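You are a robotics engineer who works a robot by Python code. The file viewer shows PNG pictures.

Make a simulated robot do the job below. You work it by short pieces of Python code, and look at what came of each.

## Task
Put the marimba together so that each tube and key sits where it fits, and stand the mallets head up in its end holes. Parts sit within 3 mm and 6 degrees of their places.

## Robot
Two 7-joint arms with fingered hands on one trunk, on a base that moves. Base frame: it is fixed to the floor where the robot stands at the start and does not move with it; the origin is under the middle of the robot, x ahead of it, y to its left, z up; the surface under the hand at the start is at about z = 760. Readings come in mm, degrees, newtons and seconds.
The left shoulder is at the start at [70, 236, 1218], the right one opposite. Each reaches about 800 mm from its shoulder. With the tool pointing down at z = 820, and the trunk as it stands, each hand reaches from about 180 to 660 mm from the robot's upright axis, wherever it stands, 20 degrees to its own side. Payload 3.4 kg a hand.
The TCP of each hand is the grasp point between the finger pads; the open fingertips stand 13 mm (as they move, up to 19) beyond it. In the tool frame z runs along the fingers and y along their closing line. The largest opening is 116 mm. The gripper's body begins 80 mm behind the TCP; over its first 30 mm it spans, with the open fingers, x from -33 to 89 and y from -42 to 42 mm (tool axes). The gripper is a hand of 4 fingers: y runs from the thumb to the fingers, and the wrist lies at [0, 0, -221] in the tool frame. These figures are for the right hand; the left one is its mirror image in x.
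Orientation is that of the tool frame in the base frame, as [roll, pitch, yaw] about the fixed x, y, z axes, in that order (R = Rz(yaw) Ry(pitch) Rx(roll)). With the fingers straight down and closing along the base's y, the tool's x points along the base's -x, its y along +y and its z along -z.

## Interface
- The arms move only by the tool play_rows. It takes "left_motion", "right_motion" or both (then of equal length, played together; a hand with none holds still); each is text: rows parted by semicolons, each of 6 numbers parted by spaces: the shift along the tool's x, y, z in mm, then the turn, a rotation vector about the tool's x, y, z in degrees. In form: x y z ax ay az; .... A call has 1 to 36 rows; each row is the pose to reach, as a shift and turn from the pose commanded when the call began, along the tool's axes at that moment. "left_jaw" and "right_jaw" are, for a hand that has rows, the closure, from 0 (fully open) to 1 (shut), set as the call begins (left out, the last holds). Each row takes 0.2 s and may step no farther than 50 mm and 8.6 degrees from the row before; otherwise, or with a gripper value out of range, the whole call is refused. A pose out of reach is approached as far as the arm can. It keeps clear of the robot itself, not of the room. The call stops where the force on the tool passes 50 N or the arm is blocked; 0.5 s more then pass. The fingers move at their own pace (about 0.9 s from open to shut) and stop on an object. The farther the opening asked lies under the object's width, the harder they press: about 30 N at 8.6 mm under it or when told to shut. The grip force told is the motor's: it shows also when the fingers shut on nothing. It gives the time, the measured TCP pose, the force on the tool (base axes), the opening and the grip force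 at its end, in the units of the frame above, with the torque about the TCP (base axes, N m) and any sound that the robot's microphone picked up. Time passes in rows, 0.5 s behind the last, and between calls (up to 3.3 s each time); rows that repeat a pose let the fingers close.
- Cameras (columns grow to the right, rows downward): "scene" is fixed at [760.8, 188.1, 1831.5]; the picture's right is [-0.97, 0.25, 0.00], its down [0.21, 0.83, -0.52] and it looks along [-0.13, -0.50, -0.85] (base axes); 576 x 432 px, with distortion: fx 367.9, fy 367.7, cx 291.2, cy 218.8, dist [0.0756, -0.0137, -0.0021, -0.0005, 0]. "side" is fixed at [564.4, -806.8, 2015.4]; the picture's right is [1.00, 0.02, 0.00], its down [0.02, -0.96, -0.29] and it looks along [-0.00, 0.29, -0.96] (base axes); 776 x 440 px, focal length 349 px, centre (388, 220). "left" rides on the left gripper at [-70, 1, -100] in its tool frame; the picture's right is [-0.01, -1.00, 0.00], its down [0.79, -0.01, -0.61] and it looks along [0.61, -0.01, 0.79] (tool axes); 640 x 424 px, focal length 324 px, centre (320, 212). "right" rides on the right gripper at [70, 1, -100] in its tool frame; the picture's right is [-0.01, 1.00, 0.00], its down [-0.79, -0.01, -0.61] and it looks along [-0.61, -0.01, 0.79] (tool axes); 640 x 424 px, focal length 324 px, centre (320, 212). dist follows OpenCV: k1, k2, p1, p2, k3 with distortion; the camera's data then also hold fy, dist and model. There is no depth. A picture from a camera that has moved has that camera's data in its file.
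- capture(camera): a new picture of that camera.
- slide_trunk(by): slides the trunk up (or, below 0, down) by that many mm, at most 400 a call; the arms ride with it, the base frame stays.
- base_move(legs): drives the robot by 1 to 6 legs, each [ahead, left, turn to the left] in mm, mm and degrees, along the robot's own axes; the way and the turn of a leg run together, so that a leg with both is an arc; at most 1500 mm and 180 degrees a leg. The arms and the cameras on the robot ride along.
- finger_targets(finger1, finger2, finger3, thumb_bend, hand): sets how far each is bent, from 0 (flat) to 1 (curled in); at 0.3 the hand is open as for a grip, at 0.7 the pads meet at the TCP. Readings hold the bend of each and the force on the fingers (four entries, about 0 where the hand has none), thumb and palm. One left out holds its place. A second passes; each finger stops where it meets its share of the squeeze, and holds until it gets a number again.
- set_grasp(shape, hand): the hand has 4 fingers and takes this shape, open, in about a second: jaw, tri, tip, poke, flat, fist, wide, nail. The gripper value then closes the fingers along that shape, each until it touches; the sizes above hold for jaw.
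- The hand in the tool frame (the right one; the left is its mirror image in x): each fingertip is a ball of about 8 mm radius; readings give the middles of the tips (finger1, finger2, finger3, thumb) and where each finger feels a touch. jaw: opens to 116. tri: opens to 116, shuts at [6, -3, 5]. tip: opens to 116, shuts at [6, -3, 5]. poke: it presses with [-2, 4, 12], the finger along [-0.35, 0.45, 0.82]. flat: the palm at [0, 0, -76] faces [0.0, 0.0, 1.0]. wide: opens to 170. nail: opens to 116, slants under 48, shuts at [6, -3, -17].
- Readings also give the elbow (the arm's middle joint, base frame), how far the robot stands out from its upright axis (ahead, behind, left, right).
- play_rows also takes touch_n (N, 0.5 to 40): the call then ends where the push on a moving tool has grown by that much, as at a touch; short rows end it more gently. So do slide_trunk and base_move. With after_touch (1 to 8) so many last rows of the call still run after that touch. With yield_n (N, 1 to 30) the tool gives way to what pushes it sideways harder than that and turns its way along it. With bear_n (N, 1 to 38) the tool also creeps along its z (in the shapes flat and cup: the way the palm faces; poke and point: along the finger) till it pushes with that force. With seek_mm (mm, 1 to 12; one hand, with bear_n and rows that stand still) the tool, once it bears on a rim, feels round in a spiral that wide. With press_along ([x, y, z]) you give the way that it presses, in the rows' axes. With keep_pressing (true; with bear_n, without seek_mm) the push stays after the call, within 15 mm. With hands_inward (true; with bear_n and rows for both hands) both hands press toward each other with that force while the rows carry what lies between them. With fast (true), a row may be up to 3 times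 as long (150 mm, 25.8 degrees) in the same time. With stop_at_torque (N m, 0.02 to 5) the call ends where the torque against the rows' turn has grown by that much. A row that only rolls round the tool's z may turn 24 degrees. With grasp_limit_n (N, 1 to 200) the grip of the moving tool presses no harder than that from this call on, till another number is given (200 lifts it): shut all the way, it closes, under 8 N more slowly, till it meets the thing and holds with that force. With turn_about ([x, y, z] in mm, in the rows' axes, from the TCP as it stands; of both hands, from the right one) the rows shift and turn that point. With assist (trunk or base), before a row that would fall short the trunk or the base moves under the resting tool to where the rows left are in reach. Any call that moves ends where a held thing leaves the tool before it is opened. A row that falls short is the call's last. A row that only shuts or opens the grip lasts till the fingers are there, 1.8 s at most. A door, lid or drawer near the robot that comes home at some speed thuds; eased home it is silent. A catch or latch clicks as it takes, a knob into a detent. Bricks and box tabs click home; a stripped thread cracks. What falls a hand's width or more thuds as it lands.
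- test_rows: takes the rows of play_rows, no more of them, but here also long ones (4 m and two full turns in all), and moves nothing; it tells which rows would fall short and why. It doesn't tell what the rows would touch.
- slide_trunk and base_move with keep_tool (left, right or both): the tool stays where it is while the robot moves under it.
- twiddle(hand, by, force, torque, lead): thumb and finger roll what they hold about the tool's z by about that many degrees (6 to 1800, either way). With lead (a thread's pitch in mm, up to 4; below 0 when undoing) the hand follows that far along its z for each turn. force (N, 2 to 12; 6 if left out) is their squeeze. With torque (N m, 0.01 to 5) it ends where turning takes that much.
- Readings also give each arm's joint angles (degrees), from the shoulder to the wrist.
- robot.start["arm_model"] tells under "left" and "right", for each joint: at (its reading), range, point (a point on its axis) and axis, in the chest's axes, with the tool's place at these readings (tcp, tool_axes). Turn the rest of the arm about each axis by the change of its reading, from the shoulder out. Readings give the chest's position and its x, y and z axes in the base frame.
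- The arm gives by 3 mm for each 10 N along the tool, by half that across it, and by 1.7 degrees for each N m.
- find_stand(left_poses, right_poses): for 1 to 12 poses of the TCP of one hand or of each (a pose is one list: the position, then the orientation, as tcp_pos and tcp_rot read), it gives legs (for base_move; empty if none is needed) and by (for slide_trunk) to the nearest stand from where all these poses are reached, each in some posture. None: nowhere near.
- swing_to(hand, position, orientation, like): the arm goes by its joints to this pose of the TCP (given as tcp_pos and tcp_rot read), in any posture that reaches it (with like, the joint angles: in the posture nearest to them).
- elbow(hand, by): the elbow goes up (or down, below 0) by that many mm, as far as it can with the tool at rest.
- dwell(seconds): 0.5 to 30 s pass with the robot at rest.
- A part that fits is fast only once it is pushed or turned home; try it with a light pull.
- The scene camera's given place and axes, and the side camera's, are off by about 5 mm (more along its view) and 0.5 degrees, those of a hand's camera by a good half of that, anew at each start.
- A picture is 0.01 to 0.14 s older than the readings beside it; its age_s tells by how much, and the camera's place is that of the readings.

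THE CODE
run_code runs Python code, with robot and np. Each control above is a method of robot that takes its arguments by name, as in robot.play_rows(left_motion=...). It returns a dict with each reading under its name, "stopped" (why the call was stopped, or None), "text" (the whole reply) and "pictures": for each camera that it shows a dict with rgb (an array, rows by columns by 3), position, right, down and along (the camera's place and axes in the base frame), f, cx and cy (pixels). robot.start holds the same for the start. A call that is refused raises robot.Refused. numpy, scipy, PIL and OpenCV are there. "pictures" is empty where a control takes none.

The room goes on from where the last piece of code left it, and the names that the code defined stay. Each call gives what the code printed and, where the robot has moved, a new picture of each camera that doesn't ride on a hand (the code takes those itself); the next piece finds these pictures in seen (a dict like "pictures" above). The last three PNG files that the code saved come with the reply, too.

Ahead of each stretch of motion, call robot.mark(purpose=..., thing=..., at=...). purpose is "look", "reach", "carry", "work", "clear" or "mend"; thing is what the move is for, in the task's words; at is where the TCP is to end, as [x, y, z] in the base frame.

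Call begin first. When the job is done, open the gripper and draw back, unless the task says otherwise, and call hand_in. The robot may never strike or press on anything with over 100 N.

Request:
begin()

```text
The code runs in /workdir/runs/start0.
t: 0.0
left_tcp_pos: [468.6, -80.4, 1155.0]
left_tcp_rot: [179.9, 0.1, -179.9]
left_force: [-0.9, -0.2, 0.1]
left_moment: [-0.01, -0.05, 0.01]
left_grip_width: 116.0
left_gripper_force: 0.1
left_shape: jaw
left_bend: [0.3, 0.3, 0.3, 0.3]
left_finger forces: [0.0, 0.1, 0.1, 0.1, 0.1, 0.0]
left_fingertips: [[-18.4, 65.8, 4.7], [18.8, 65.6, 5.2], [19.2, -65.6, 5.4], [-18.7, -65.9, 5.5]]
left_joint angles: [109.0, -5.3, -85.2, 59.3, -75.0, 101.9, -23.0]
left_elbow: [324.3, 180.6, 1307.8]
right_tcp_pos: [330.8, -342.3, 1176.0]
right_tcp_rot: [179.8, -0.1, -179.9]
right_force: [0.0, 0.3, 0.5]
right_moment: [-0.01, -0.01, 0.01]
right_grip_width: 115.9
right_gripper_force: 0.0
right_shape: jaw
right_bend: [0.3, 0.3, 0.3, 0.3]
right_finger forces: [0.0, 0.1, 0.0, 0.0, 0.0, 0.1]
right_fingertips: [[19.2, 65.3, 4.7], [-19.3, 65.6, 4.9], [-19.0, -66.1, 5.2], [18.4, -66.0, 5.1]]
right_joint angles: [15.6, 113.2, 10.6, 122.1, -56.3, 99.2, 123.8]
right_elbow: [67.4, -482.2, 1334.3]
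trunk travel left (down, up): [-725.0, 215.0]
robot x, y, heading: [1.0, 1.3, -0.1]
stands out: [563.0, 263.0, 291.0, 564.0]
chest position: [3.3, -1.9, 1218.8]
chest axes: [[1.0, 0.0, -0.0023], [0.0, 1.0, 0.0017], [0.0023, -0.0017, 1.0]]
at 0 s; pictures: scene, side
```

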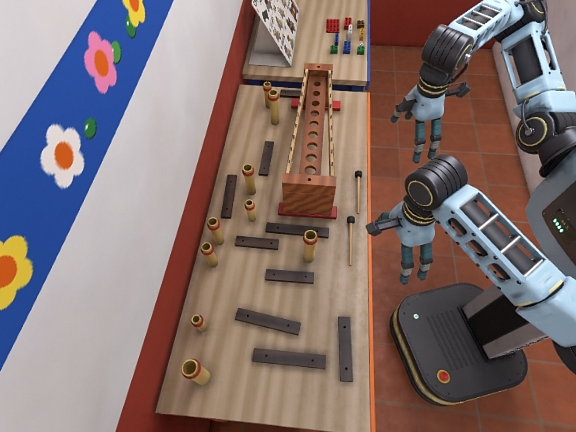

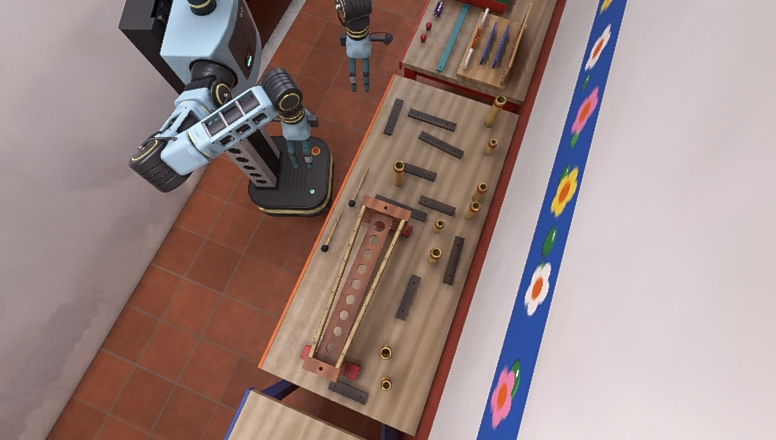

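```python
import cv2, os, pickle
from PIL import Image
print(robot.start.keys())
print(robot.start['arm_model'])
P={}
for c in ['scene','side','left','right']:
    r=robot.capture(camera=c)
    print(r.keys())
    P[c]=r['pictures'][c]
    print(c,{k:v for k,v in P[c].items() if k!='rgb'})
def save(im,name,scale=1,crop=None):
    a=np.asarray(im)
    if crop is not None:
        x0,y0,x1,y1=crop; a=a[y0:y1,x0:x1]
    if scale!=1: a=cv2.resize(a,None,fx=scale,fy=scale,interpolation=cv2.INTER_CUBIC)
    Image.fromarray(a).save(name)
save(P['scene']['rgb'],'scene.png',3,(130,0,420,432))
save(P['side']['rgb'],'side.png',3,(230,40,560,440))
save(np.vstack([P['left']['rgb'],P['right']['rgb']]),'hands.png',1.5)
print(os.getcwd())
```

```text
dict_keys(['stopped', 'text', 't', 'left_tcp_pos', 'left_tcp_rot', 'left_force', 'left_moment', 'left_grip_width', 'left_gripper_force', 'left_shape', 'left_bend', 'left_finger forces', 'left_fingertips', 'left_joint angles', 'left_elbow', 'right_tcp_pos', 'right_tcp_rot', 'right_force', 'right_moment', 'right_grip_width', 'right_gripper_force', 'right_shape', 'right_bend', 'right_finger forces', 'right_fingertips', 'right_joint angles', 'right_elbow', 'trunk travel left (down, up)', 'robot x, y, heading', 'stands out', 'chest position', 'chest axes', 'pictures', 'arm_model'])
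{'left': {'at': [109.04, -5.31, -85.17, 59.32, -75.01, 101.92, -22.97], 'range': [[-66.0, 170.0], [-23.0, 147.0], [-147.0, 147.0], [2.0, 144.0], [-164.0, 164.0], [-115.0, 115.0], [-172.0, 172.0]], 'point': [[67.2, 171.3, 0.0], [67.2, 238.2, -0.2], [144.4, 230.6, 26.7], [321.2, 184.5, 90.8], [383.1, 109.4, 118.5], [461.7, -76.4, 162.0], [461.9, -76.6, 107.0]], 'axis': [[0.0, -1.0, 0.0017], [-0.3283, 0.0016, 0.9446], [-0.9405, 0.0921, -0.3271], [0.3198, -0.0854, -0.9436], [-0.3811, 0.9002, -0.2106], [0.9207, 0.3904, 0.0027], [-0.0041, 0.0028, 1.0]], 'slides': [False, False, False, False, False, False, False], 'tcp': [462.6, -77.0, -59.4], 'tool_axes': [[-1.0, -0.0001, -0.0041], [-0.0001, 1.0, -0.0028], [0.0041, -0.0028, -1.0]]}, 'right': {'at': [15.57, 113.18, 10.62, 122.08, -56.35, 99.2, 123.83], 'range': [[-66.0, 170.0], [-23.0, 147.0], [-147.0, 147.0], [2.0, 144.0], [-164.0, 164.0], [-115.0, 115.0], [-172.0, 172.0]], 'point': [[67.2, -167.1, 0.5], [67.2, -234.0, 0.6], [58.5, -309.4, 31.9], [63.9, -483.2, 117.0], [154.6, -450.9, 148.5], [323.7, -337.4, 181.8], [323.9, -337.6, 126.8]], 'axis': [[0.0, -1.0, 0.0017], [-0.9627, -0.0005, -0.2706], [-0.1065, -0.9186, 0.3805], [-0.422, 0.3882, 0.8193], [0.8195, 0.5499, 0.1614], [-0.5567, 0.8307, -0.004], [0.0035, -0.0024, -1.0]], 'slides': [False, False, False, False, False, False, False], 'tcp': [324.5, -338.0, -39.6], 'tool_axes': [[-1.0, 0.0, -0.0035], [0.0, 1.0, -0.0024], [0.0035, -0.0024, -1.0]]}}
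dict_keys(['stopped', 'text', 'taken', 'pictures'])
scene {'position': array([ 760.8,  188.1, 1831.5]), 'right': array([-0.9678,  0.2517,  0.    ]), 'down': array([ 0.215 ,  0.8265, -0.5203]), 'along': array([-0.1309, -0.5035, -0.854 ]), 'f': 367.9, 'cx': 291.2, 'cy': 218.8, 'fy': 367.7, 'dist': array([ 0.0756, -0.0137, -0.0021, -0.0005,  0.    ]), 'model': 'radial', 'age_s': 0.038}
dict_keys(['stopped', 'text', 'taken', 'pictures'])
side {'position': array([ 564.4, -806.8, 2015.4]), 'right': array([0.9999, 0.0171, 0.    ]), 'down': array([ 0.0164, -0.9576, -0.2876]), 'along': array([-0.0049,  0.2875, -0.9578]), 'f': 348.8, 'cx': 388.0, 'cy': 220.0, 'age_s': 0.04}
dict_keys(['stopped', 'text', 'taken', 'pictures'])
left {'position': array([ 537.9,  -79.2, 1256.7]), 'right': array([ 8.3e-03, -1.0e+00, -4.0e-04]), 'down': array([-0.7943, -0.0069,  0.6075]), 'along': array([-0.6075, -0.0047, -0.7943]), 'f': 324.3, 'cx': 320.0, 'cy': 212.0, 'age_s': 0.044}
dict_keys(['stopped', 'text', 'taken', 'pictures'])
right {'position': array([ 258.7, -341.7, 1275.1]), 'right': array([0.0108, 1.    , 0.0013]), 'down': array([ 0.7949, -0.0094,  0.6066]), 'along': array([ 0.6066, -0.0056, -0.795 ]), 'f': 324.3, 'cx': 320.0, 'cy': 212.0, 'age_s': 0.03}
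/workdir/runs/start0
at 0 s; pictures: scene.png, side.png, hands.png
```

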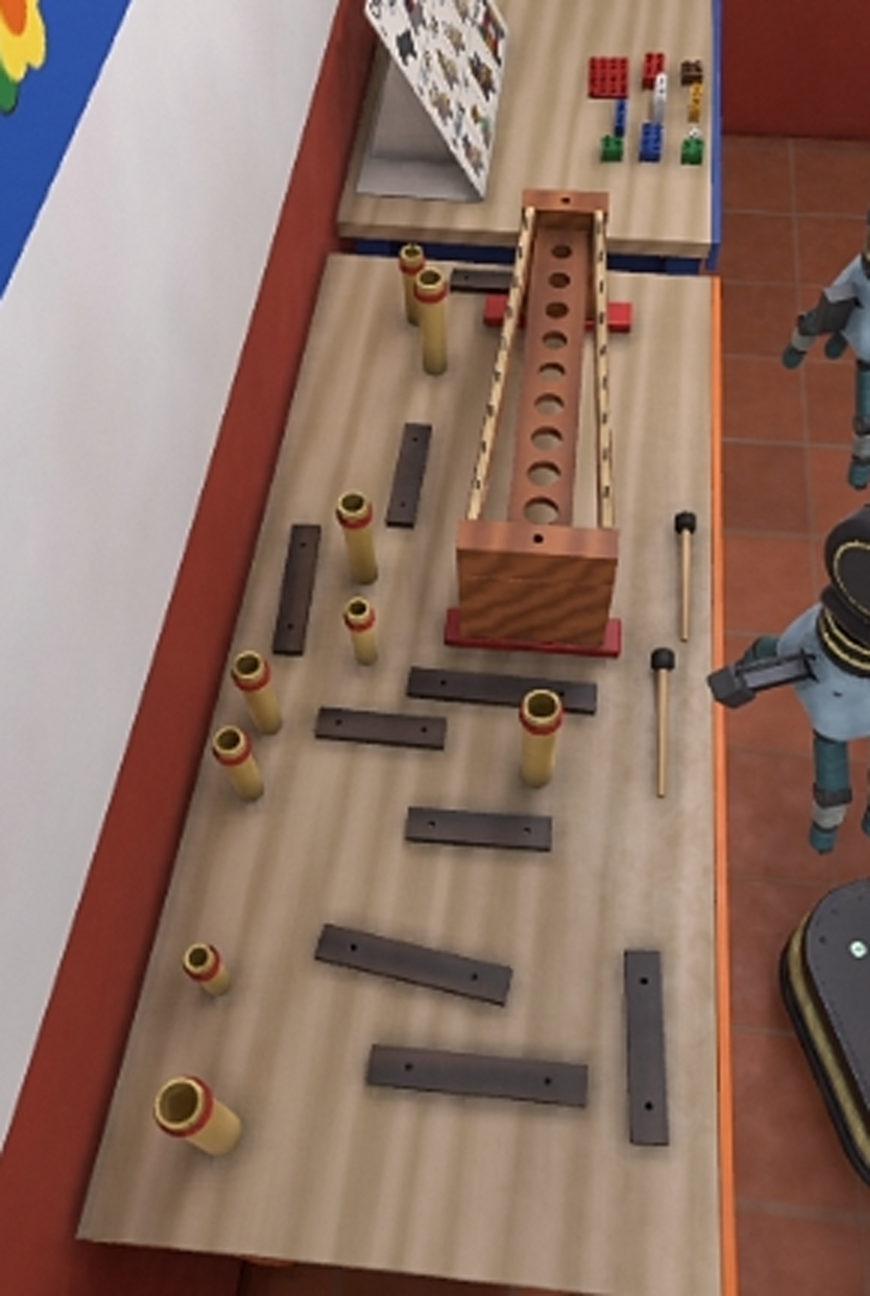

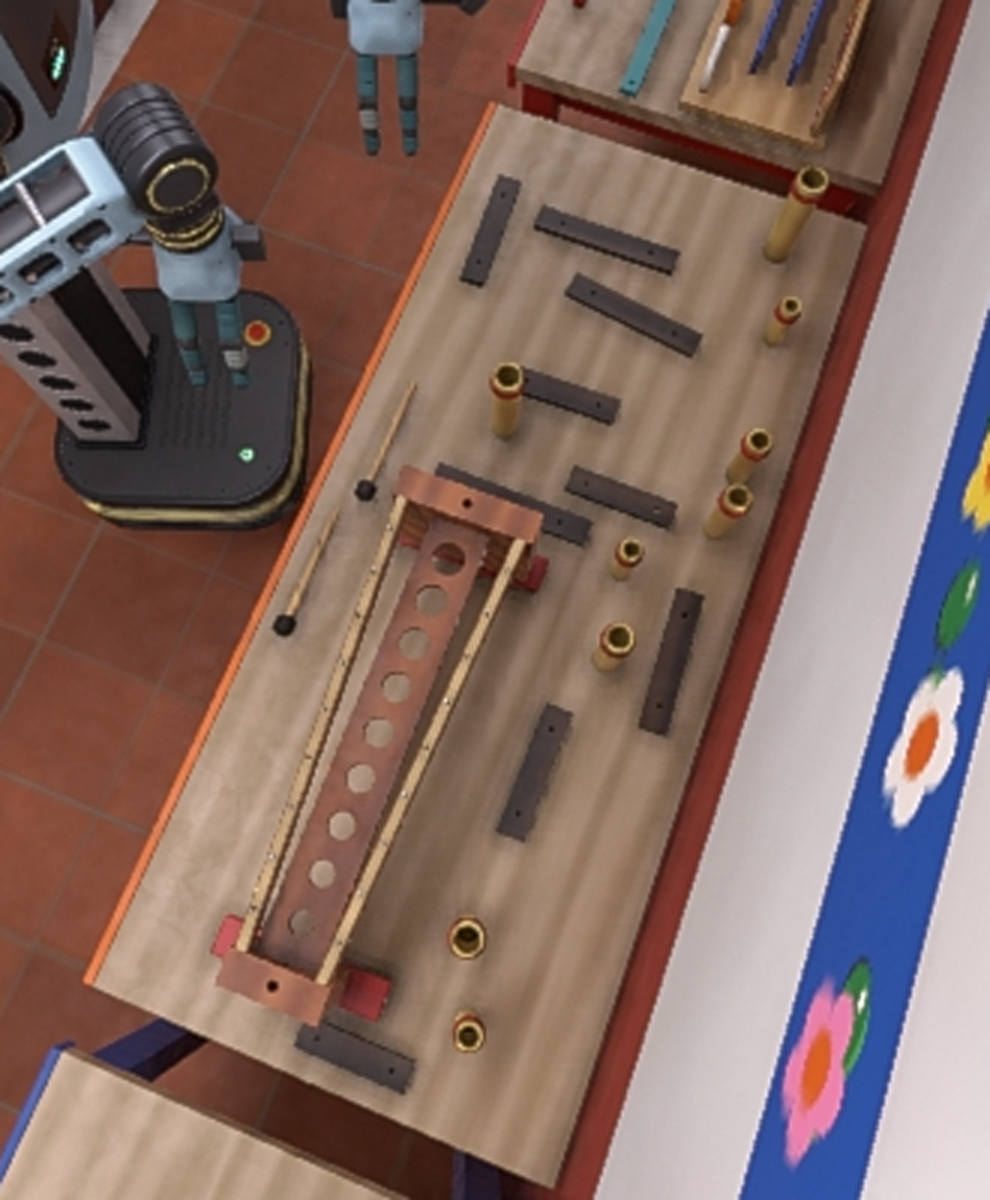

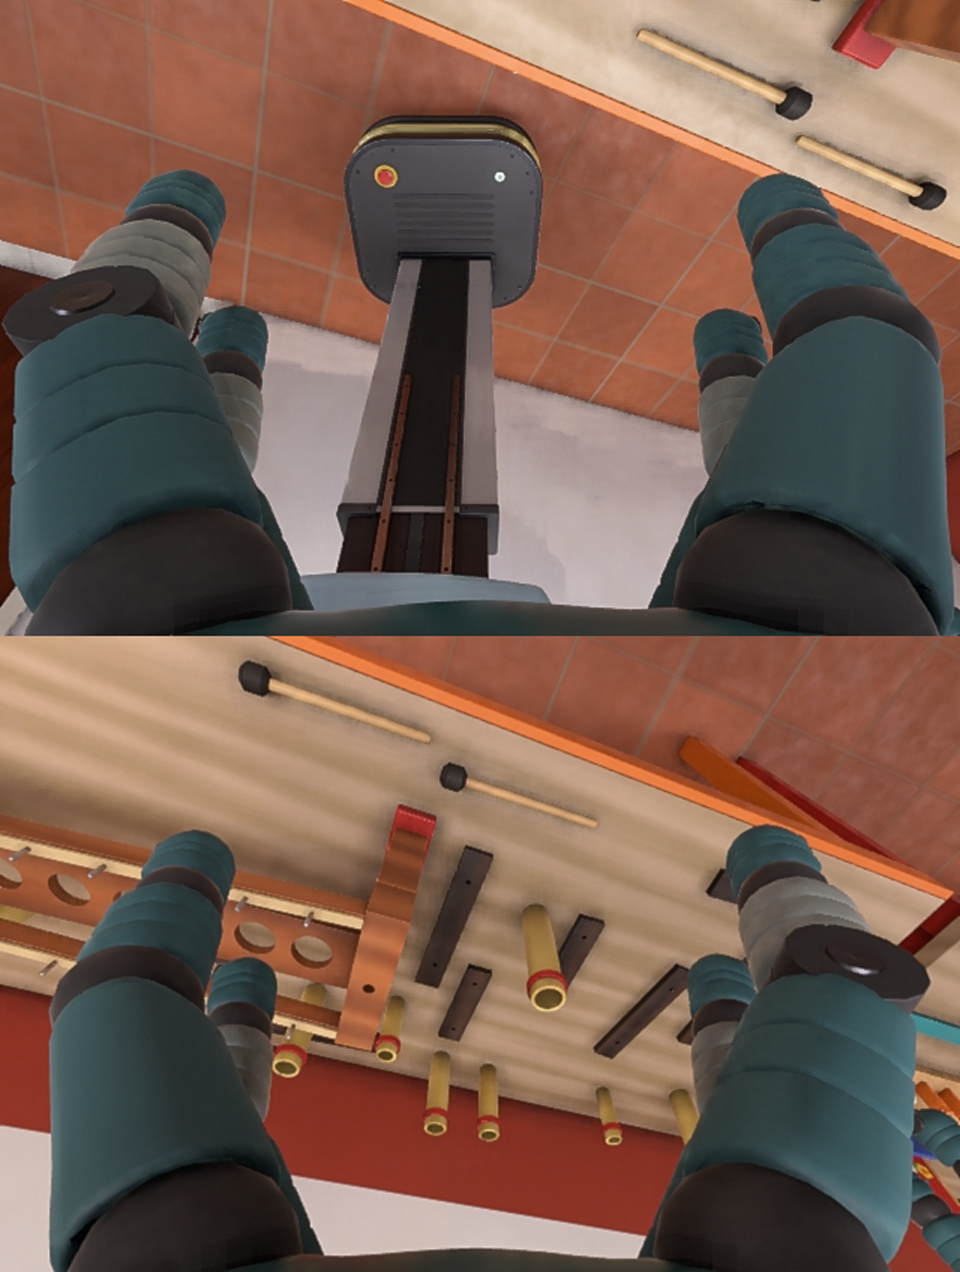

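```python
from scipy.spatial.transform import Rotation as Rot
from scipy.optimize import least_squares
def proj(c,X):
    X=np.asarray(X,float); d=X-np.asarray(c['position'])
    z=d@np.asarray(c['along']); x=d@np.asarray(c['right'])/z; y=d@np.asarray(c['down'])/z
    if c.get('dist') is not None:
        k1,k2,p1,p2,k3=c['dist']; r2=x*x+y*y; k=1+k1*r2+k2*r2**2+k3*r2**3
        x,y=x*k+2*p1*x*y+p2*(r2+2*x*x), y*k+p1*(r2+2*y*y)+2*p2*x*y
    return np.stack([c['f']*x+c['cx'],c.get('fy',c['f'])*y+c['cy']],-1)
def ray(c,uv):
    uv=np.asarray(uv,float)
    xd=(uv[...,0]-c['cx'])/c['f']; yd=(uv[...,1]-c['cy'])/c.get('fy',c['f'])
    x,y=xd.copy(),yd.copy()
    if c.get('dist') is not None:
        k1,k2,p1,p2,k3=c['dist']
        for _ in range(20):
            r2=x*x+y*y; k=1+k1*r2+k2*r2**2+k3*r2**3
            x,y=(xd-(2*p1*x*y+p2*(r2+2*x*x)))/k,(yd-(p1*(r2+2*y*y)+2*p2*x*y))/k
    d=x[...,None]*np.asarray(c['right'])+y[...,None]*np.asarray(c['down'])+np.asarray(c['along'])
    return d/np.linalg.norm(d,axis=-1,keepdims=True)
def onz(c,uv,z):
    d=ray(c,uv); p=np.asarray(c['position']); t=(z-p[2])/d[...,2]
    return p+d*t[...,None]
def tri(obs):
    A=np.zeros((3,3));b=np.zeros(3)
    for c,uv in obs:
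        d=ray(c,uv);M=np.eye(3)-np.outer(d,d);A+=M;b+=M@np.asarray(c['position'])
    X=np.linalg.solve(A,b)
    return X,[np.round(proj(c,X)-np.asarray(uv),2) for c,uv in obs]
np.set_printoptions(precision=2,suppress=True,linewidth=160)
# are repeated pictures different?
A={}
for c in ['scene','side','left','right']:
    ims=[robot.capture(camera=c)['pictures'][c]['rgb'].astype(float) for i in range(4)]
    print(c,np.std(ims,axis=0).mean())
    A[c]=dict(P[c]); A[c]['rgb']=np.clip(np.mean(ims+[P[c]['rgb']],axis=0),0,255).astype(np.uint8)
def zoom(c,crop,scale,name,grid=10,pts=None,gamma=1.0,ret=False):
    x0,y0,x1,y1=crop
    im=c['rgb'] if isinstance(c,dict) else c
    a=im[y0:y1,x0:x1]
    if gamma!=1: a=(255*(a/255.)**gamma).astype(np.uint8)
    a=cv2.resize(a,None,fx=scale,fy=scale,interpolation=cv2.INTER_CUBIC).copy()
    if grid:
        for x in range((x0//grid+1)*grid,x1,grid):
            X=int((x-x0+.5)*scale); cv2.line(a,(X,0),(X,8),(0,255,255),1); cv2.putText(a,str(x),(X-10,20),0,0.35,(0,255,255),1)
        for y in range((y0//grid+1)*grid,y1,grid):
            Y=int((y-y0+.5)*scale); cv2.line(a,(0,Y),(8,Y),(0,255,255),1); cv2.putText(a,str(y),(10,Y+4),0,0.35,(0,255,255),1)
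    if pts is not None:
        for p in np.asarray(pts).reshape(-1,2):
            cv2.circle(a,(int((p[0]-x0+.5)*scale*16),int((p[1]-y0+.5)*scale*16)),24,(0,255,0),-1,cv2.LINE_AA,4)
    if ret: return a
    Image.fromarray(a).save(name)
zoom(A['scene'],(250,55,375,230),7,'a.png')
zoom(A['side'],(295,185,425,410),6,'b.png')
zoom(A['right'],(0,90,440,350),3,'c.png',grid=20)
```

```text
scene 0.6132905376542279
side 0.6045986086877667
left 5.140217504637484
right 3.2115720845578166
at 0 s; pictures: a.png, b.png, c.png
```

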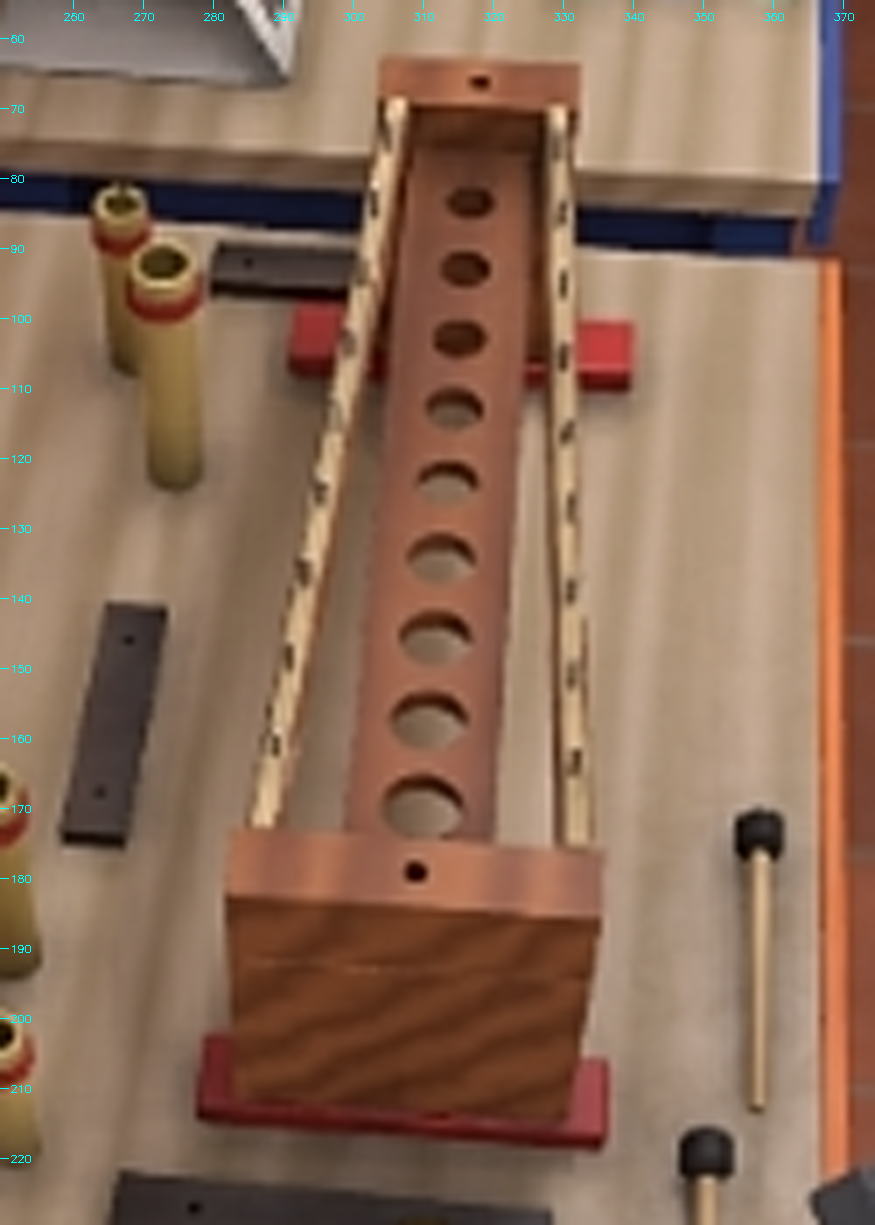

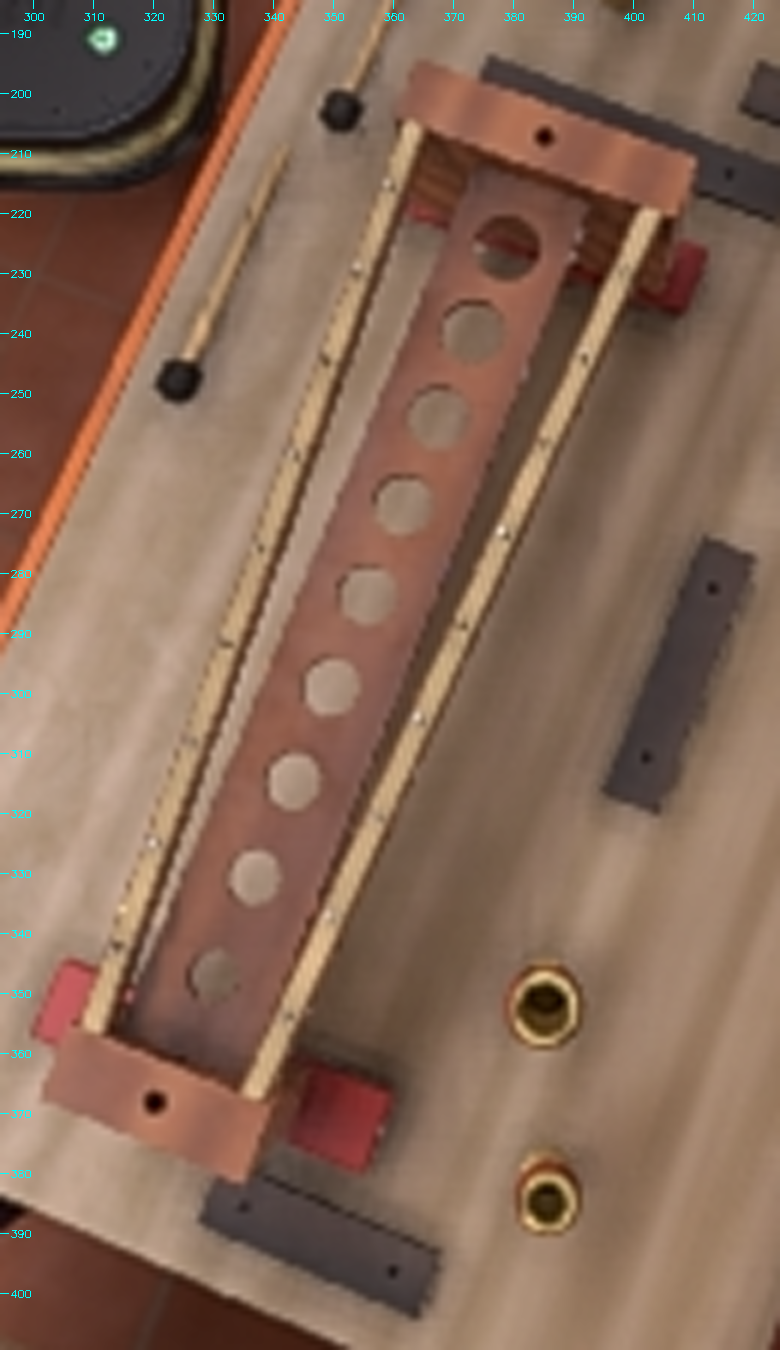

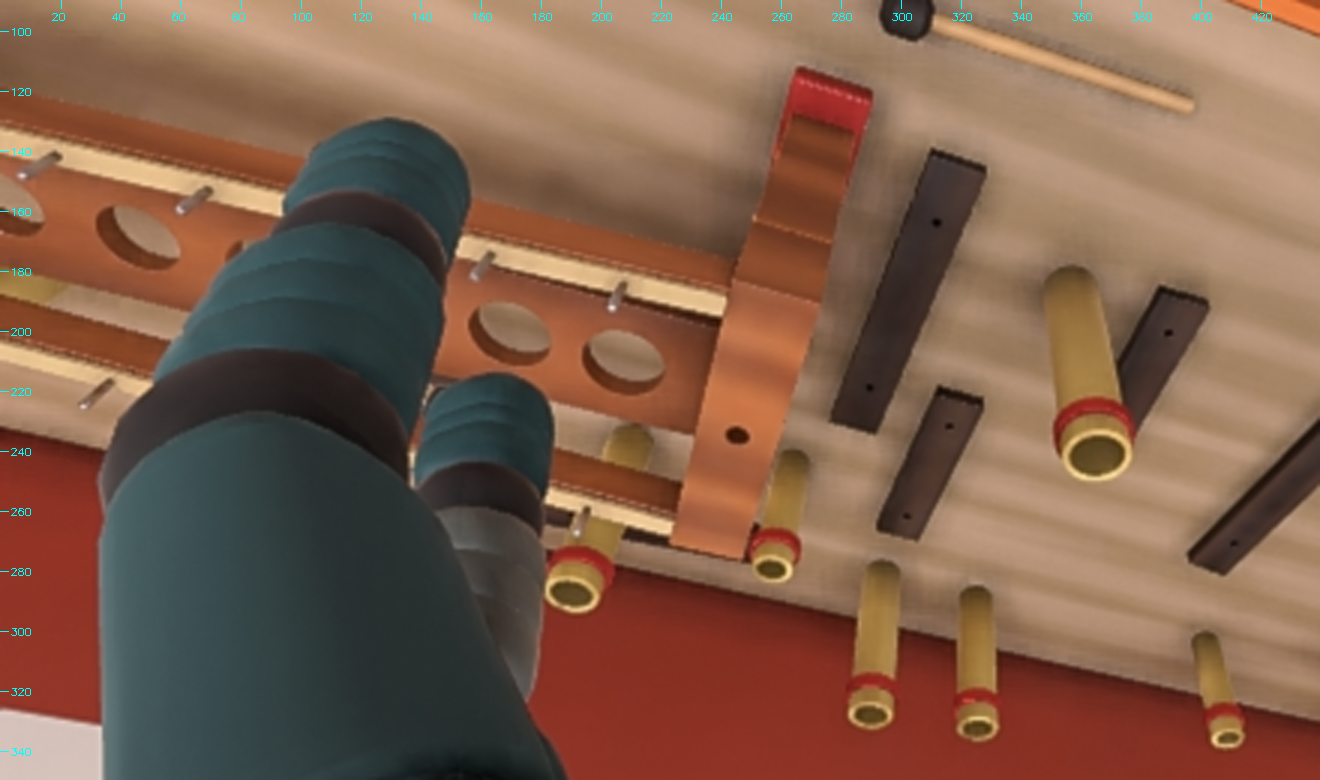

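```python
zoom(A['scene'],(175,155,375,395),5,'a.png',gamma=0.7)
zoom(A['side'],(345,90,515,300),6,'b.png',gamma=0.7)
zoom(A['left'],(400,0,640,170),4,'c.png',grid=20,gamma=0.8)
```

```text
at 0 s; pictures: a.png, b.png, c.png
```

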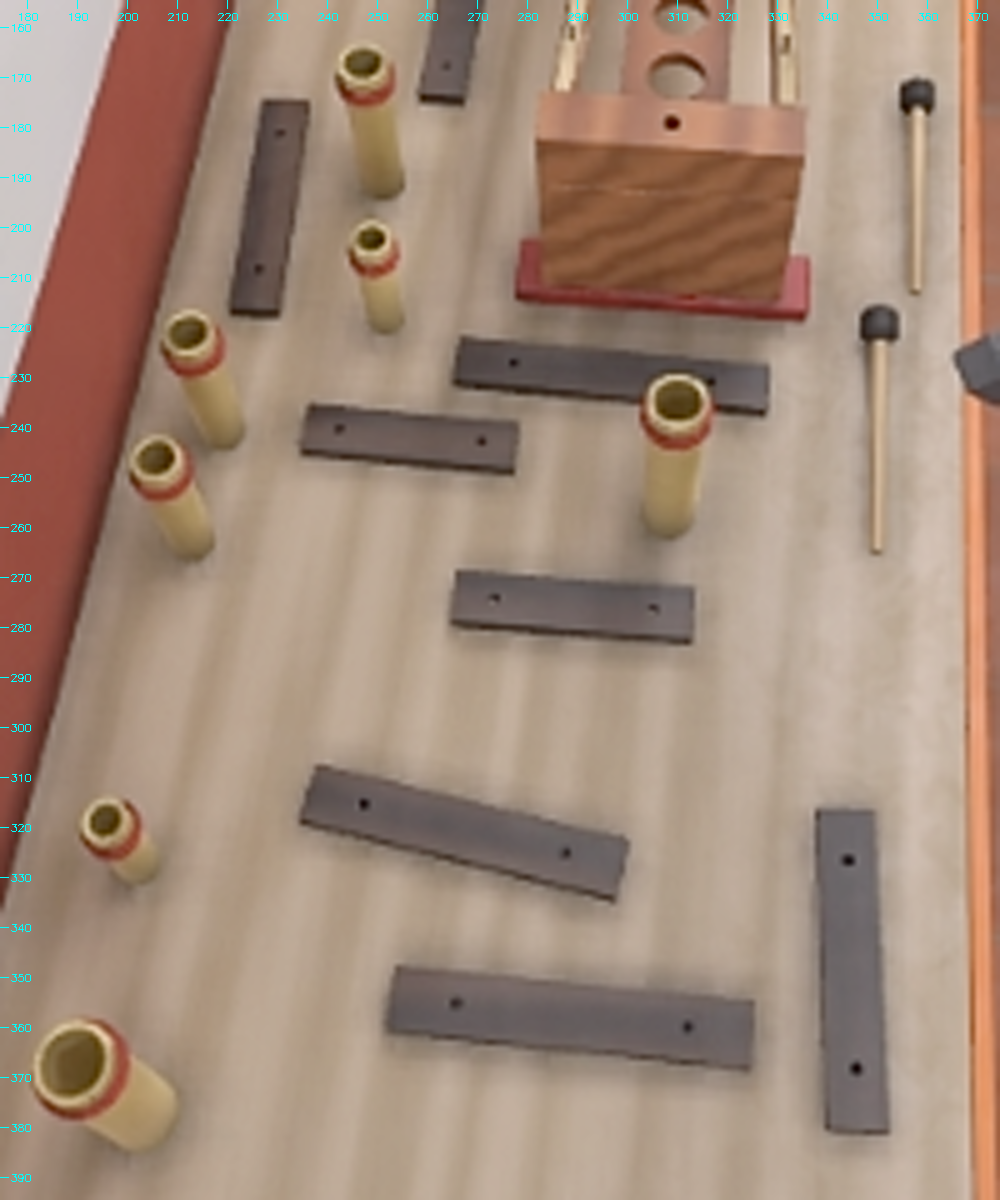

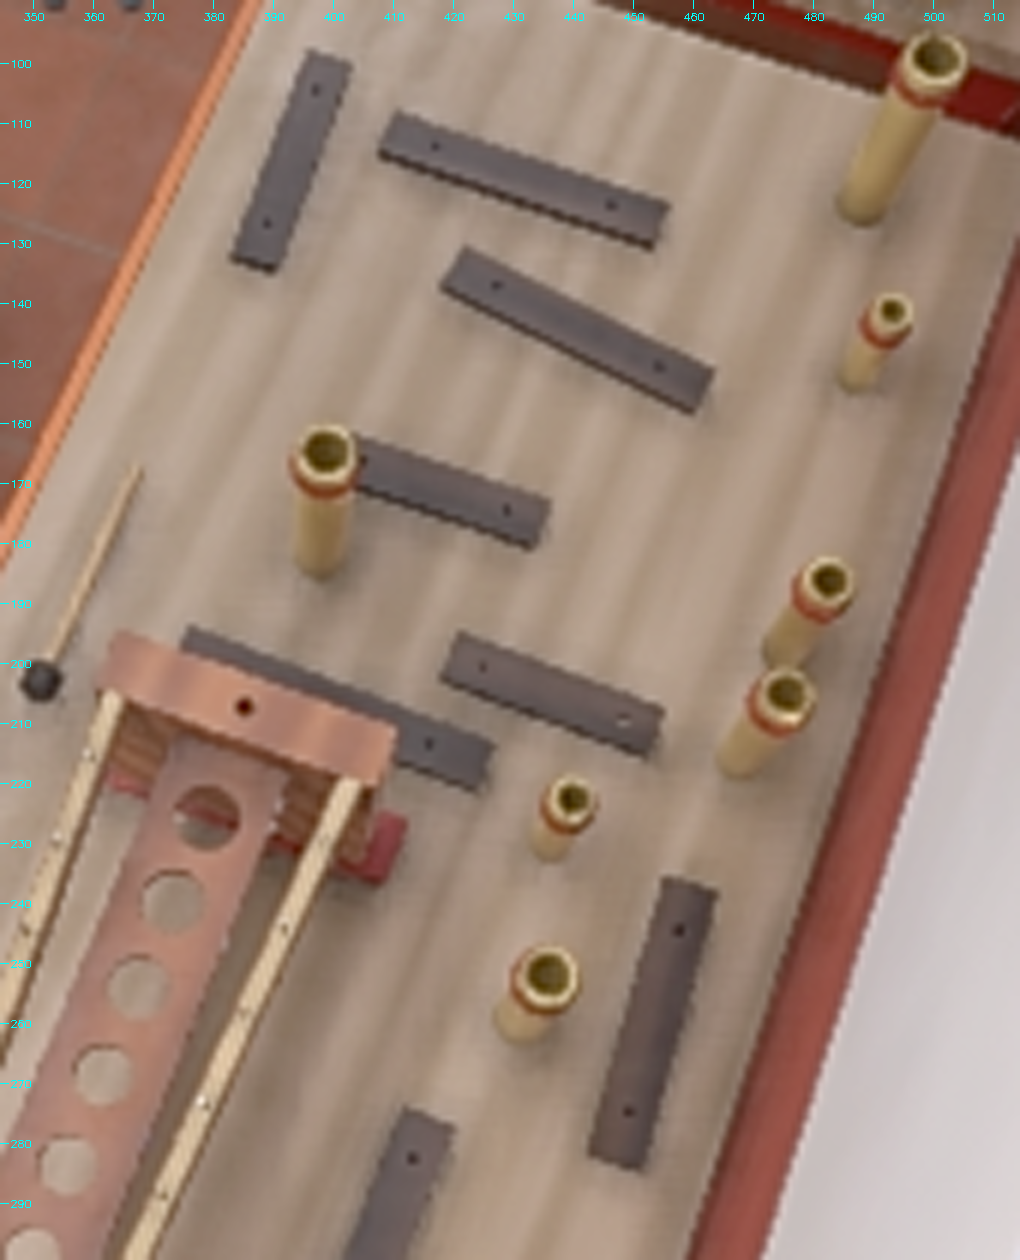

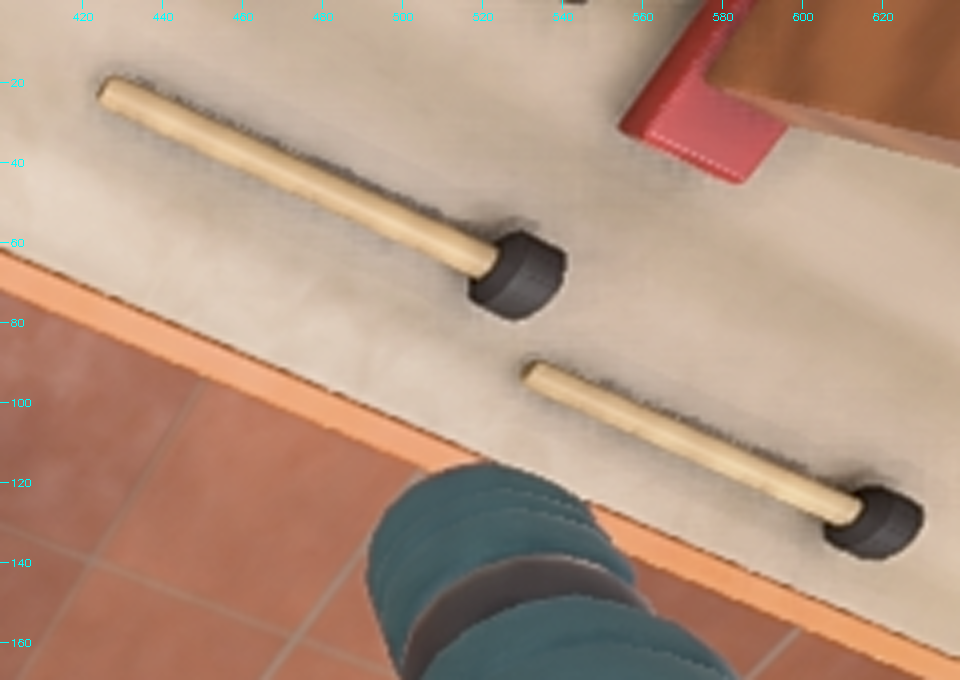

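```python
def dark(c,uv,r=3,it=3,bright=False):
    g=c['rgb'].astype(float).mean(2)
    if bright: g=255-g
    u,v=uv
    for _ in range(it):
        R=int(np.ceil(r))+2
        x0,y0=int(round(u))-R,int(round(v))-R
        w=g[y0:y0+2*R+1,x0:x0+2*R+1]
        yy,xx=np.mgrid[y0:y0+2*R+1,x0:x0+2*R+1]
        d=np.hypot(xx-u,yy-v)
        bg=np.median(w[(d>r-0.7)&(d<r+0.7)])
        m=np.clip(bg-w,0,None); m=np.clip(m-0.25*m[d<r].max(),0,None)*(d<r)
        if m.sum()<=0: break
        u,v=(m*xx).sum()/m.sum(),(m*yy).sum()/m.sum()
    return np.array([u,v])
O={
'KA1':dict(scene=(277.3,227.0),side=(416,213.3),right=(289.3,218.5)),
'KA2':dict(right=(311.5,163.5)),
'KB1':dict(scene=(242.3,240.2),right=(301.8,261.5)),
'KB2':dict(scene=(270.8,242.6),side=(425,200.4),right=(315.8,231.3)),
'KC1':dict(scene=(273.4,274),side=(428.9,174.3)),
'KC2':dict(scene=(305.3,276),right=(388.9,200.3)),
'KD1':dict(scene=(247.3,315.3),side=(454.2,150.4),right=(411,270.5)),
'KD2':dict(scene=(287.7,325),side=(427,137)),
'KE1':dict(scene=(265.7,355),side=(446.3,123.5)),
'KE2':dict(scene=(312,360),side=(417,113.7)),
'KF1':dict(scene=(344.2,326.4),side=(388.9,126.5)),
'KF2':dict(scene=(345.7,368.2),side=(397,104.3)),
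'KG1':dict(scene=(230.6,181),side=(449.2,274.6)),
'KG2':dict(scene=(226.3,208.2),side=(457.6,244.4)),
'KH1':dict(scene=(268,145.7),side=(402,310.6)),
'KH2':dict(scene=(263.8,167.5),side=(413.1,282.4)),
'KI1':dict(scene=(285,92),side=(359.8,396.2)),
'KI2':dict(side=(335,385.5)),
'E1':dict(scene=(308.9,179),side=(385.1,207),right=(245,234.4)),
'E2':dict(scene=(318,66.2),side=(320.1,368)),
}
for k,o in O.items():
    for c in o:
        n=dark(A[c],o[c],r={'K':2.2,'E':3.0}[k[0]]+(1 if c=='right' else 0)+(2 if c=='right' and k[0]=='E' else 0))
        if np.hypot(*(n-o[c]))>0.5: print(k,c,o[c],n)
        o[c]=n
O.update({
'T1':dict(scene=(189.3,367.3),side=(500.3,98.7)),
'T2':dict(scene=(195.6,318.4),side=(493,141),right=(408.3,335.2)),
'T3':dict(scene=(205.5,246),side=(482.5,186),right=(325.2,331.6)),
'T4':dict(scene=(211.8,220.8),side=(475.4,204.6),right=(289.8,327.5)),
'T5':dict(scene=(248.9,202.2),side=(439.9,222.4),right=(257.2,279)),
'T6':dict(scene=(247,166.9),side=(435.9,251.7),right=(190.6,287.2)),
'T7':dict(scene=(310,234.2),side=(398.8,164.4),right=(365,241)),
'T8':dict(scene=(272.7,92),side=(385,352.2)),
'T9':dict(scene=(266.6,83.4),side=(385.7,384.5)),
'M1':dict(scene=(350.3,219.2),side=(351,202.8),right=(301.8,94),left=(528.7,68.3)),
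'M2':dict(scene=(357.9,173.5),side=(324.1,247.8),left=(617.7,130),right=(169.3,28)),
'H1':dict(scene=(310,169.9),side=(378.9,225.6),right=(207.2,210)),
'H2':dict(scene=(310.8,157.5),side=(373.1,239.7),right=(169.4,200.5)),
'H3':dict(scene=(311.7,145.6),side=(367.3,253.9)),
'H4':dict(scene=(312.5,134.3),side=(361.5,268.6)),
'H5':dict(scene=(313.5,123.4),side=(355.6,283.6),right=(45.4,168.4)),
'H6':dict(scene=(314.4,112.9),side=(349.5,298.9)),
'H7':dict(scene=(315.2,102.8),side=(343.3,314.6)),
'H8':dict(scene=(315.9,92.9),side=(336.8,330.7)),
'H9':dict(scene=(316.6,83.3),side=(330.1,346.9)),
})
def adj(c,p):
    c=dict(c); R=Rot.from_rotvec(np.radians(p[3:6])).as_matrix()
    c['position']=np.asarray(c['position'])+p[:3]
    M=np.array([c['right'],c['down'],c['along']]).T
    U,_,Vt=np.linalg.svd(M); M=R@(U@Vt)
    c['right'],c['down'],c['along']=M.T
    return c
cams=['scene','side','left','right']
names=[k for k in O if len(O[k])>1]
X0=np.array([tri([(A[c],O[k][c]) for c in O[k]])[0] for k in names])
def res(x):
    C={c:adj(A[c],x[6*i:6*i+6]) for i,c in enumerate(cams)}
    X=x[25:].reshape(-1,3); r=[]
    for k,p in zip(names,X):
        for c,uv in O[k].items(): r+=list((proj(C[c],p)-uv)/0.3)
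        if k[0]=='K': r.append((p[2]-x[24])/0.5)
    for i,c in enumerate(cams):
        s=1 if i<2 else 0.55
        r+=list(x[6*i:6*i+3]/(5*s))+list(x[6*i+3:6*i+6]/(0.4*s))
    return np.array(r)
s=least_squares(res,np.r_[np.zeros(24),770,X0.ravel()])
print(s.x[:24].reshape(4,6),s.x[24],s.cost)
C={c:adj(A[c],s.x[6*i:6*i+6]) for i,c in enumerate(cams)}
W=dict(zip(names,s.x[25:].reshape(-1,3)))
W['KA2']=onz(C['right'],O['KA2']['right'],s.x[24]); W['KI2']=onz(C['side'],O['KI2']['side'],s.x[24])
for k in sorted(W): print(k,W[k],[np.round(proj(C[c],W[k])-uv,1) for c,uv in O[k].items()])
for k in 'ABCDEFGHI':
    d=W['K'+k+'1']-W['K'+k+'2']; print(k,np.linalg.norm(d[:2]).round(1),np.degrees(np.arctan2(d[1],d[0])).round(1),(W['K'+k+'1']+W['K'+k+'2'])/2)
```

```text
KI1 scene (285, 92) [285.05  91.28]
[[ 3.15  2.01  2.43  0.36 -0.42 -0.03]
 [-0.55 -1.19 -1.12  0.03 -0.07  0.15]
 [-3.56 -0.39  0.49 -0.    0.18 -0.15]
 [ 2.78  0.14 -0.88 -0.15 -0.21  0.06]] 773.813051920183 18.786287214491377
E1 [ 549.12 -444.77  948.83] [array([-0.2, -0.2]), array([-0. , -0.1]), array([ 0. , -0.1])]
E2 [ 375.55 -929.11  947.28] [array([-0.1,  0. ]), array([-0.1, -0. ])]
H1 [ 528.83 -499.09  920.28] [array([-0.1, -0.2]), array([-0.2,  0.2]), array([0.1, 0. ])]
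H2 [ 512.2  -546.24  920.5 ] [array([ 0. , -0.2]), array([0.1, 0. ]), array([ 0.1, -0. ])]
H3 [ 495.33 -592.96  920.42] [array([ 0.1, -0. ]), array([0.1, 0. ])]
H4 [ 478.82 -640.12  920.04] [array([ 0.1, -0. ]), array([0.1, 0. ])]
H5 [ 462.   -687.17  920.12] [array([ 0. , -0.1]), array([-0.,  0.]), array([0., 0.])]
H6 [ 445.37 -733.8   919.92] [array([-0.1,  0. ]), array([-0.1, -0. ])]
H7 [ 428.88 -780.6   919.83] [array([-0.1,  0. ]), array([-0.1, -0. ])]
H8 [ 412.3  -827.46  920.36] [array([-0.1,  0. ]), array([-0., -0.])]
H9 [ 395.82 -873.35  921.8 ] [array([ 0., -0.]), array([0., 0.])]
KA1 [ 662.39 -406.55  773.79] [array([-0.1, -0.1]), array([ 0. , -0.2]), array([-0. , -0.1])]
KA2 [ 539.81 -359.3   773.81] [array([0., 0.])]
KB1 [ 783.13 -388.06  773.77] [array([-0.1, -0.2]), array([ 0.1, -0. ])]
KB2 [ 696.32 -354.9   773.83] [array([-0.1, -0. ]), array([ 0. , -0.2]), array([-0.1, -0.1])]
KC1 [ 712.21 -247.66  773.76] [array([-0.1, -0.1]), array([-0.1, -0.1])]
KC2 [ 619.67 -215.24  773.97] [array([-0. ,  0.2]), array([-0.1, -0.1])]
KD1 [ 814.51 -142.49  773.91] [array([-0.1, -0. ]), array([ 0. , -0.2]), array([-0.1, -0.2])]
KD2 [708.28 -85.45 773.83] [array([-0.,  0.]), array([-0.,  0.])]
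KE1 [786.4  -22.67 773.82] [array([-0.,  0.]), array([-0.,  0.])]
KE2 [667.47  20.85 773.78] [array([-0.1, -0. ]), array([-0.1, -0.1])]
KF1 [554.1  -41.45 773.81] [array([-0., -0.]), array([-0., -0.])]
KF2 [586.02  63.25 773.81] [array([ 0., -0.]), array([0.1, 0. ])]
KG1 [ 779.56 -632.98  773.73] [array([-0.1, -0.1]), array([-0. , -0.1])]
KG2 [ 813.33 -522.6   773.74] [array([-0.1, -0.1]), array([-0. , -0.1])]
KH1 [ 613.32 -759.85  773.76] [array([ 0. , -0.1]), array([ 0. , -0.1])]
KH2 [ 651.49 -662.69  773.68] [array([-0.1, -0.2]), array([-0.1, -0.2])]
KI1 [  478.8  -1030.88   774.01] [array([-0.2,  0.4]), array([-0.2,  0.2])]
KI2 [  397.68 -1000.33   773.81] [array([ 0., -0.])]
M1 [ 418.82 -371.28  776.35] [array([0.3, 0.1]), array([0.4, 0.1]), array([-0.,  0.]), array([0. , 0.1])]
M2 [ 329.37 -545.87  777.15] [array([ 0.2, -0.1]), array([0.1, 0.1]), array([-0., -0.]), array([-0. ,  0.1])]
T1 [957.35 -12.14 927.18] [array([-0.1, -0. ]), array([-0.1, -0. ])]
T2 [ 943.88 -144.92  854.76] [array([ 0.1, -0.1]), array([0.1, 0.2]), array([0.2, 0. ])]
T3 [ 886.57 -337.04  880.96] [array([0.2, 0.1]), array([0.1, 0.2]), array([0. , 0.1])]
T4 [ 855.71 -409.98  890.75] [array([0.3, 0.2]), array([0.1, 0.2]), array([-0. ,  0.2])]
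T5 [ 736.68 -466.25  863.58] [array([-0.1,  0.1]), array([-0.1, -0.2]), array([-0.1, -0. ])]
T6 [ 716.41 -576.69  899.24] [array([0.1, 0.2]), array([ 0. , -0.1]), array([-0.2,  0. ])]
T7 [ 591.39 -278.19  917.34] [array([0.2, 0.3]), array([-0.1,  0.3]), array([-0. ,  0.2])]
T8 [ 558.   -885.74  908.57] [array([ 0.1, -0. ]), array([0.1, 0. ])]
T9 [ 561.93 -978.7   873.53] [array([ 0.1, -0. ]), array([0.1, 0. ])]
A 131.4 -21.1 [ 601.1  -382.92  773.8 ]
B 92.9 -20.9 [ 739.73 -371.48  773.8 ]
C 98.1 -19.3 [ 665.94 -231.45  773.87]
D 120.6 -28.2 [ 761.4  -113.97  773.87]
E 126.6 -20.1 [726.93  -0.91 773.8 ]
F 109.5 -107.0 [570.06  10.9  773.81]
G 115.4 -107.0 [ 796.45 -577.79  773.74]
H 104.4 -111.5 [ 632.4  -711.27  773.72]
I 86.7 -20.6 [  438.24 -1015.61   773.91]
at 0 s; pictures: none, as the robot has not moved
```

```python
th=np.arctan2(*(W['E1']-W['E2'])[[1,0]])-np.pi/2
print(np.degrees(th))
RT=Rot.from_euler('z',th).as_matrix()   # table axes: w (ahead), u (left), z
def T(p): return np.asarray(p,float)@RT      # base -> table
def B(p): return np.asarray(p,float)@RT.T    # table -> base
for k in sorted(W): print(k,T(W[k]))
def rect(c,z,w0,w1,u0,u1,s=2,grid=50,gamma=1):
    # picture: up = +w, left = +u
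    uu,ww=np.meshgrid(np.arange(u1,u0,-1/s),np.arange(w1,w0,-1/s))
    uv=proj(c,B(np.stack([ww,uu,np.full_like(ww,z)],-1))).astype(np.float32)
    a=cv2.remap(c['rgb'],uv[...,0],uv[...,1],cv2.INTER_CUBIC)
    if gamma!=1: a=(255*(a/255.)**gamma).astype(np.uint8)
    if grid:
        for u in range(int(u0//grid+1)*grid,int(u1),grid):
            X=int((u1-u)*s); cv2.line(a,(X,0),(X,8),(0,255,255),1); cv2.putText(a,str(u),(X-14,20),0,0.35,(0,255,255),1)
        for w in range(int(w0//grid+1)*grid,int(w1),grid):
            Y=int((w1-w)*s); cv2.line(a,(0,Y),(8,Y),(0,255,255),1); cv2.putText(a,str(w),(10,Y+4),0,0.35,(0,255,255),1)
    return a
Image.fromarray(np.vstack([rect(C['scene'],773.8,420,1050,-900,450,1.1),rect(C['side'],773.8,420,1050,-900,450,1.1)])).save('a.png')
Image.fromarray(np.vstack([rect(C[c],947,570,770,-790,-190,2.5,20) for c in ['scene','side','right']])).save('b.png')
zoom(A['side'],(110,0,420,230),4,'c.png',grid=20)
```

```text
-19.71546871471136
E1 [ 666.97 -233.45  948.83]
E2 [ 666.97 -747.95  947.28]
H1 [ 666.2  -291.43  920.28]
H2 [ 666.45 -341.43  920.5 ]
H3 [ 666.32 -391.1   920.42]
H4 [ 666.69 -441.07  920.04]
H5 [ 666.74 -491.03  920.12]
H6 [ 666.81 -540.54  919.92]
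H7 [ 667.07 -590.16  919.83]
H8 [ 667.27 -639.86  920.36]
H9 [ 667.24 -688.62  921.8 ]
KA1 [ 760.71 -159.26  773.79]
KA2 [ 629.38 -156.13  773.81]
KB1 [ 868.14 -101.13  773.77]
KB2 [775.22 -99.19 773.83]
KC1 [754.01   7.12 773.76]
KC2 [655.96   6.42 773.97]
KD1 [814.84 140.64 773.91]
KD2 [695.59 158.49 773.83]
KE1 [747.94 243.95 773.82]
KE2 [621.31 244.8  773.78]
KF1 [535.6  147.9  773.81]
KF2 [530.33 257.23 773.81]
KG1 [ 947.4  -332.89  773.73]
KG2 [ 941.95 -217.59  773.74]
KH1 [ 833.7  -508.4   773.76]
KH2 [ 836.86 -404.07  773.68]
KI1 [ 798.5  -808.93  774.01]
KI2 [ 711.83 -807.53  773.81]
M1 [ 519.52 -208.23  776.35]
M2 [ 494.21 -402.76  777.15]
T1 [905.32 311.53 927.18]
T2 [937.44 181.99 854.76]
T3 [948.3  -18.2  880.96]
T4 [943.85 -97.27 890.75]
T5 [ 850.79 -190.4   863.58]
T6 [ 868.96 -301.2   899.24]
T7 [650.57 -62.38 917.34]
T8 [ 824.09 -645.58  908.57]
T9 [ 859.16 -731.76  873.53]
at 0 s; pictures: a.png, b.png, c.png
```

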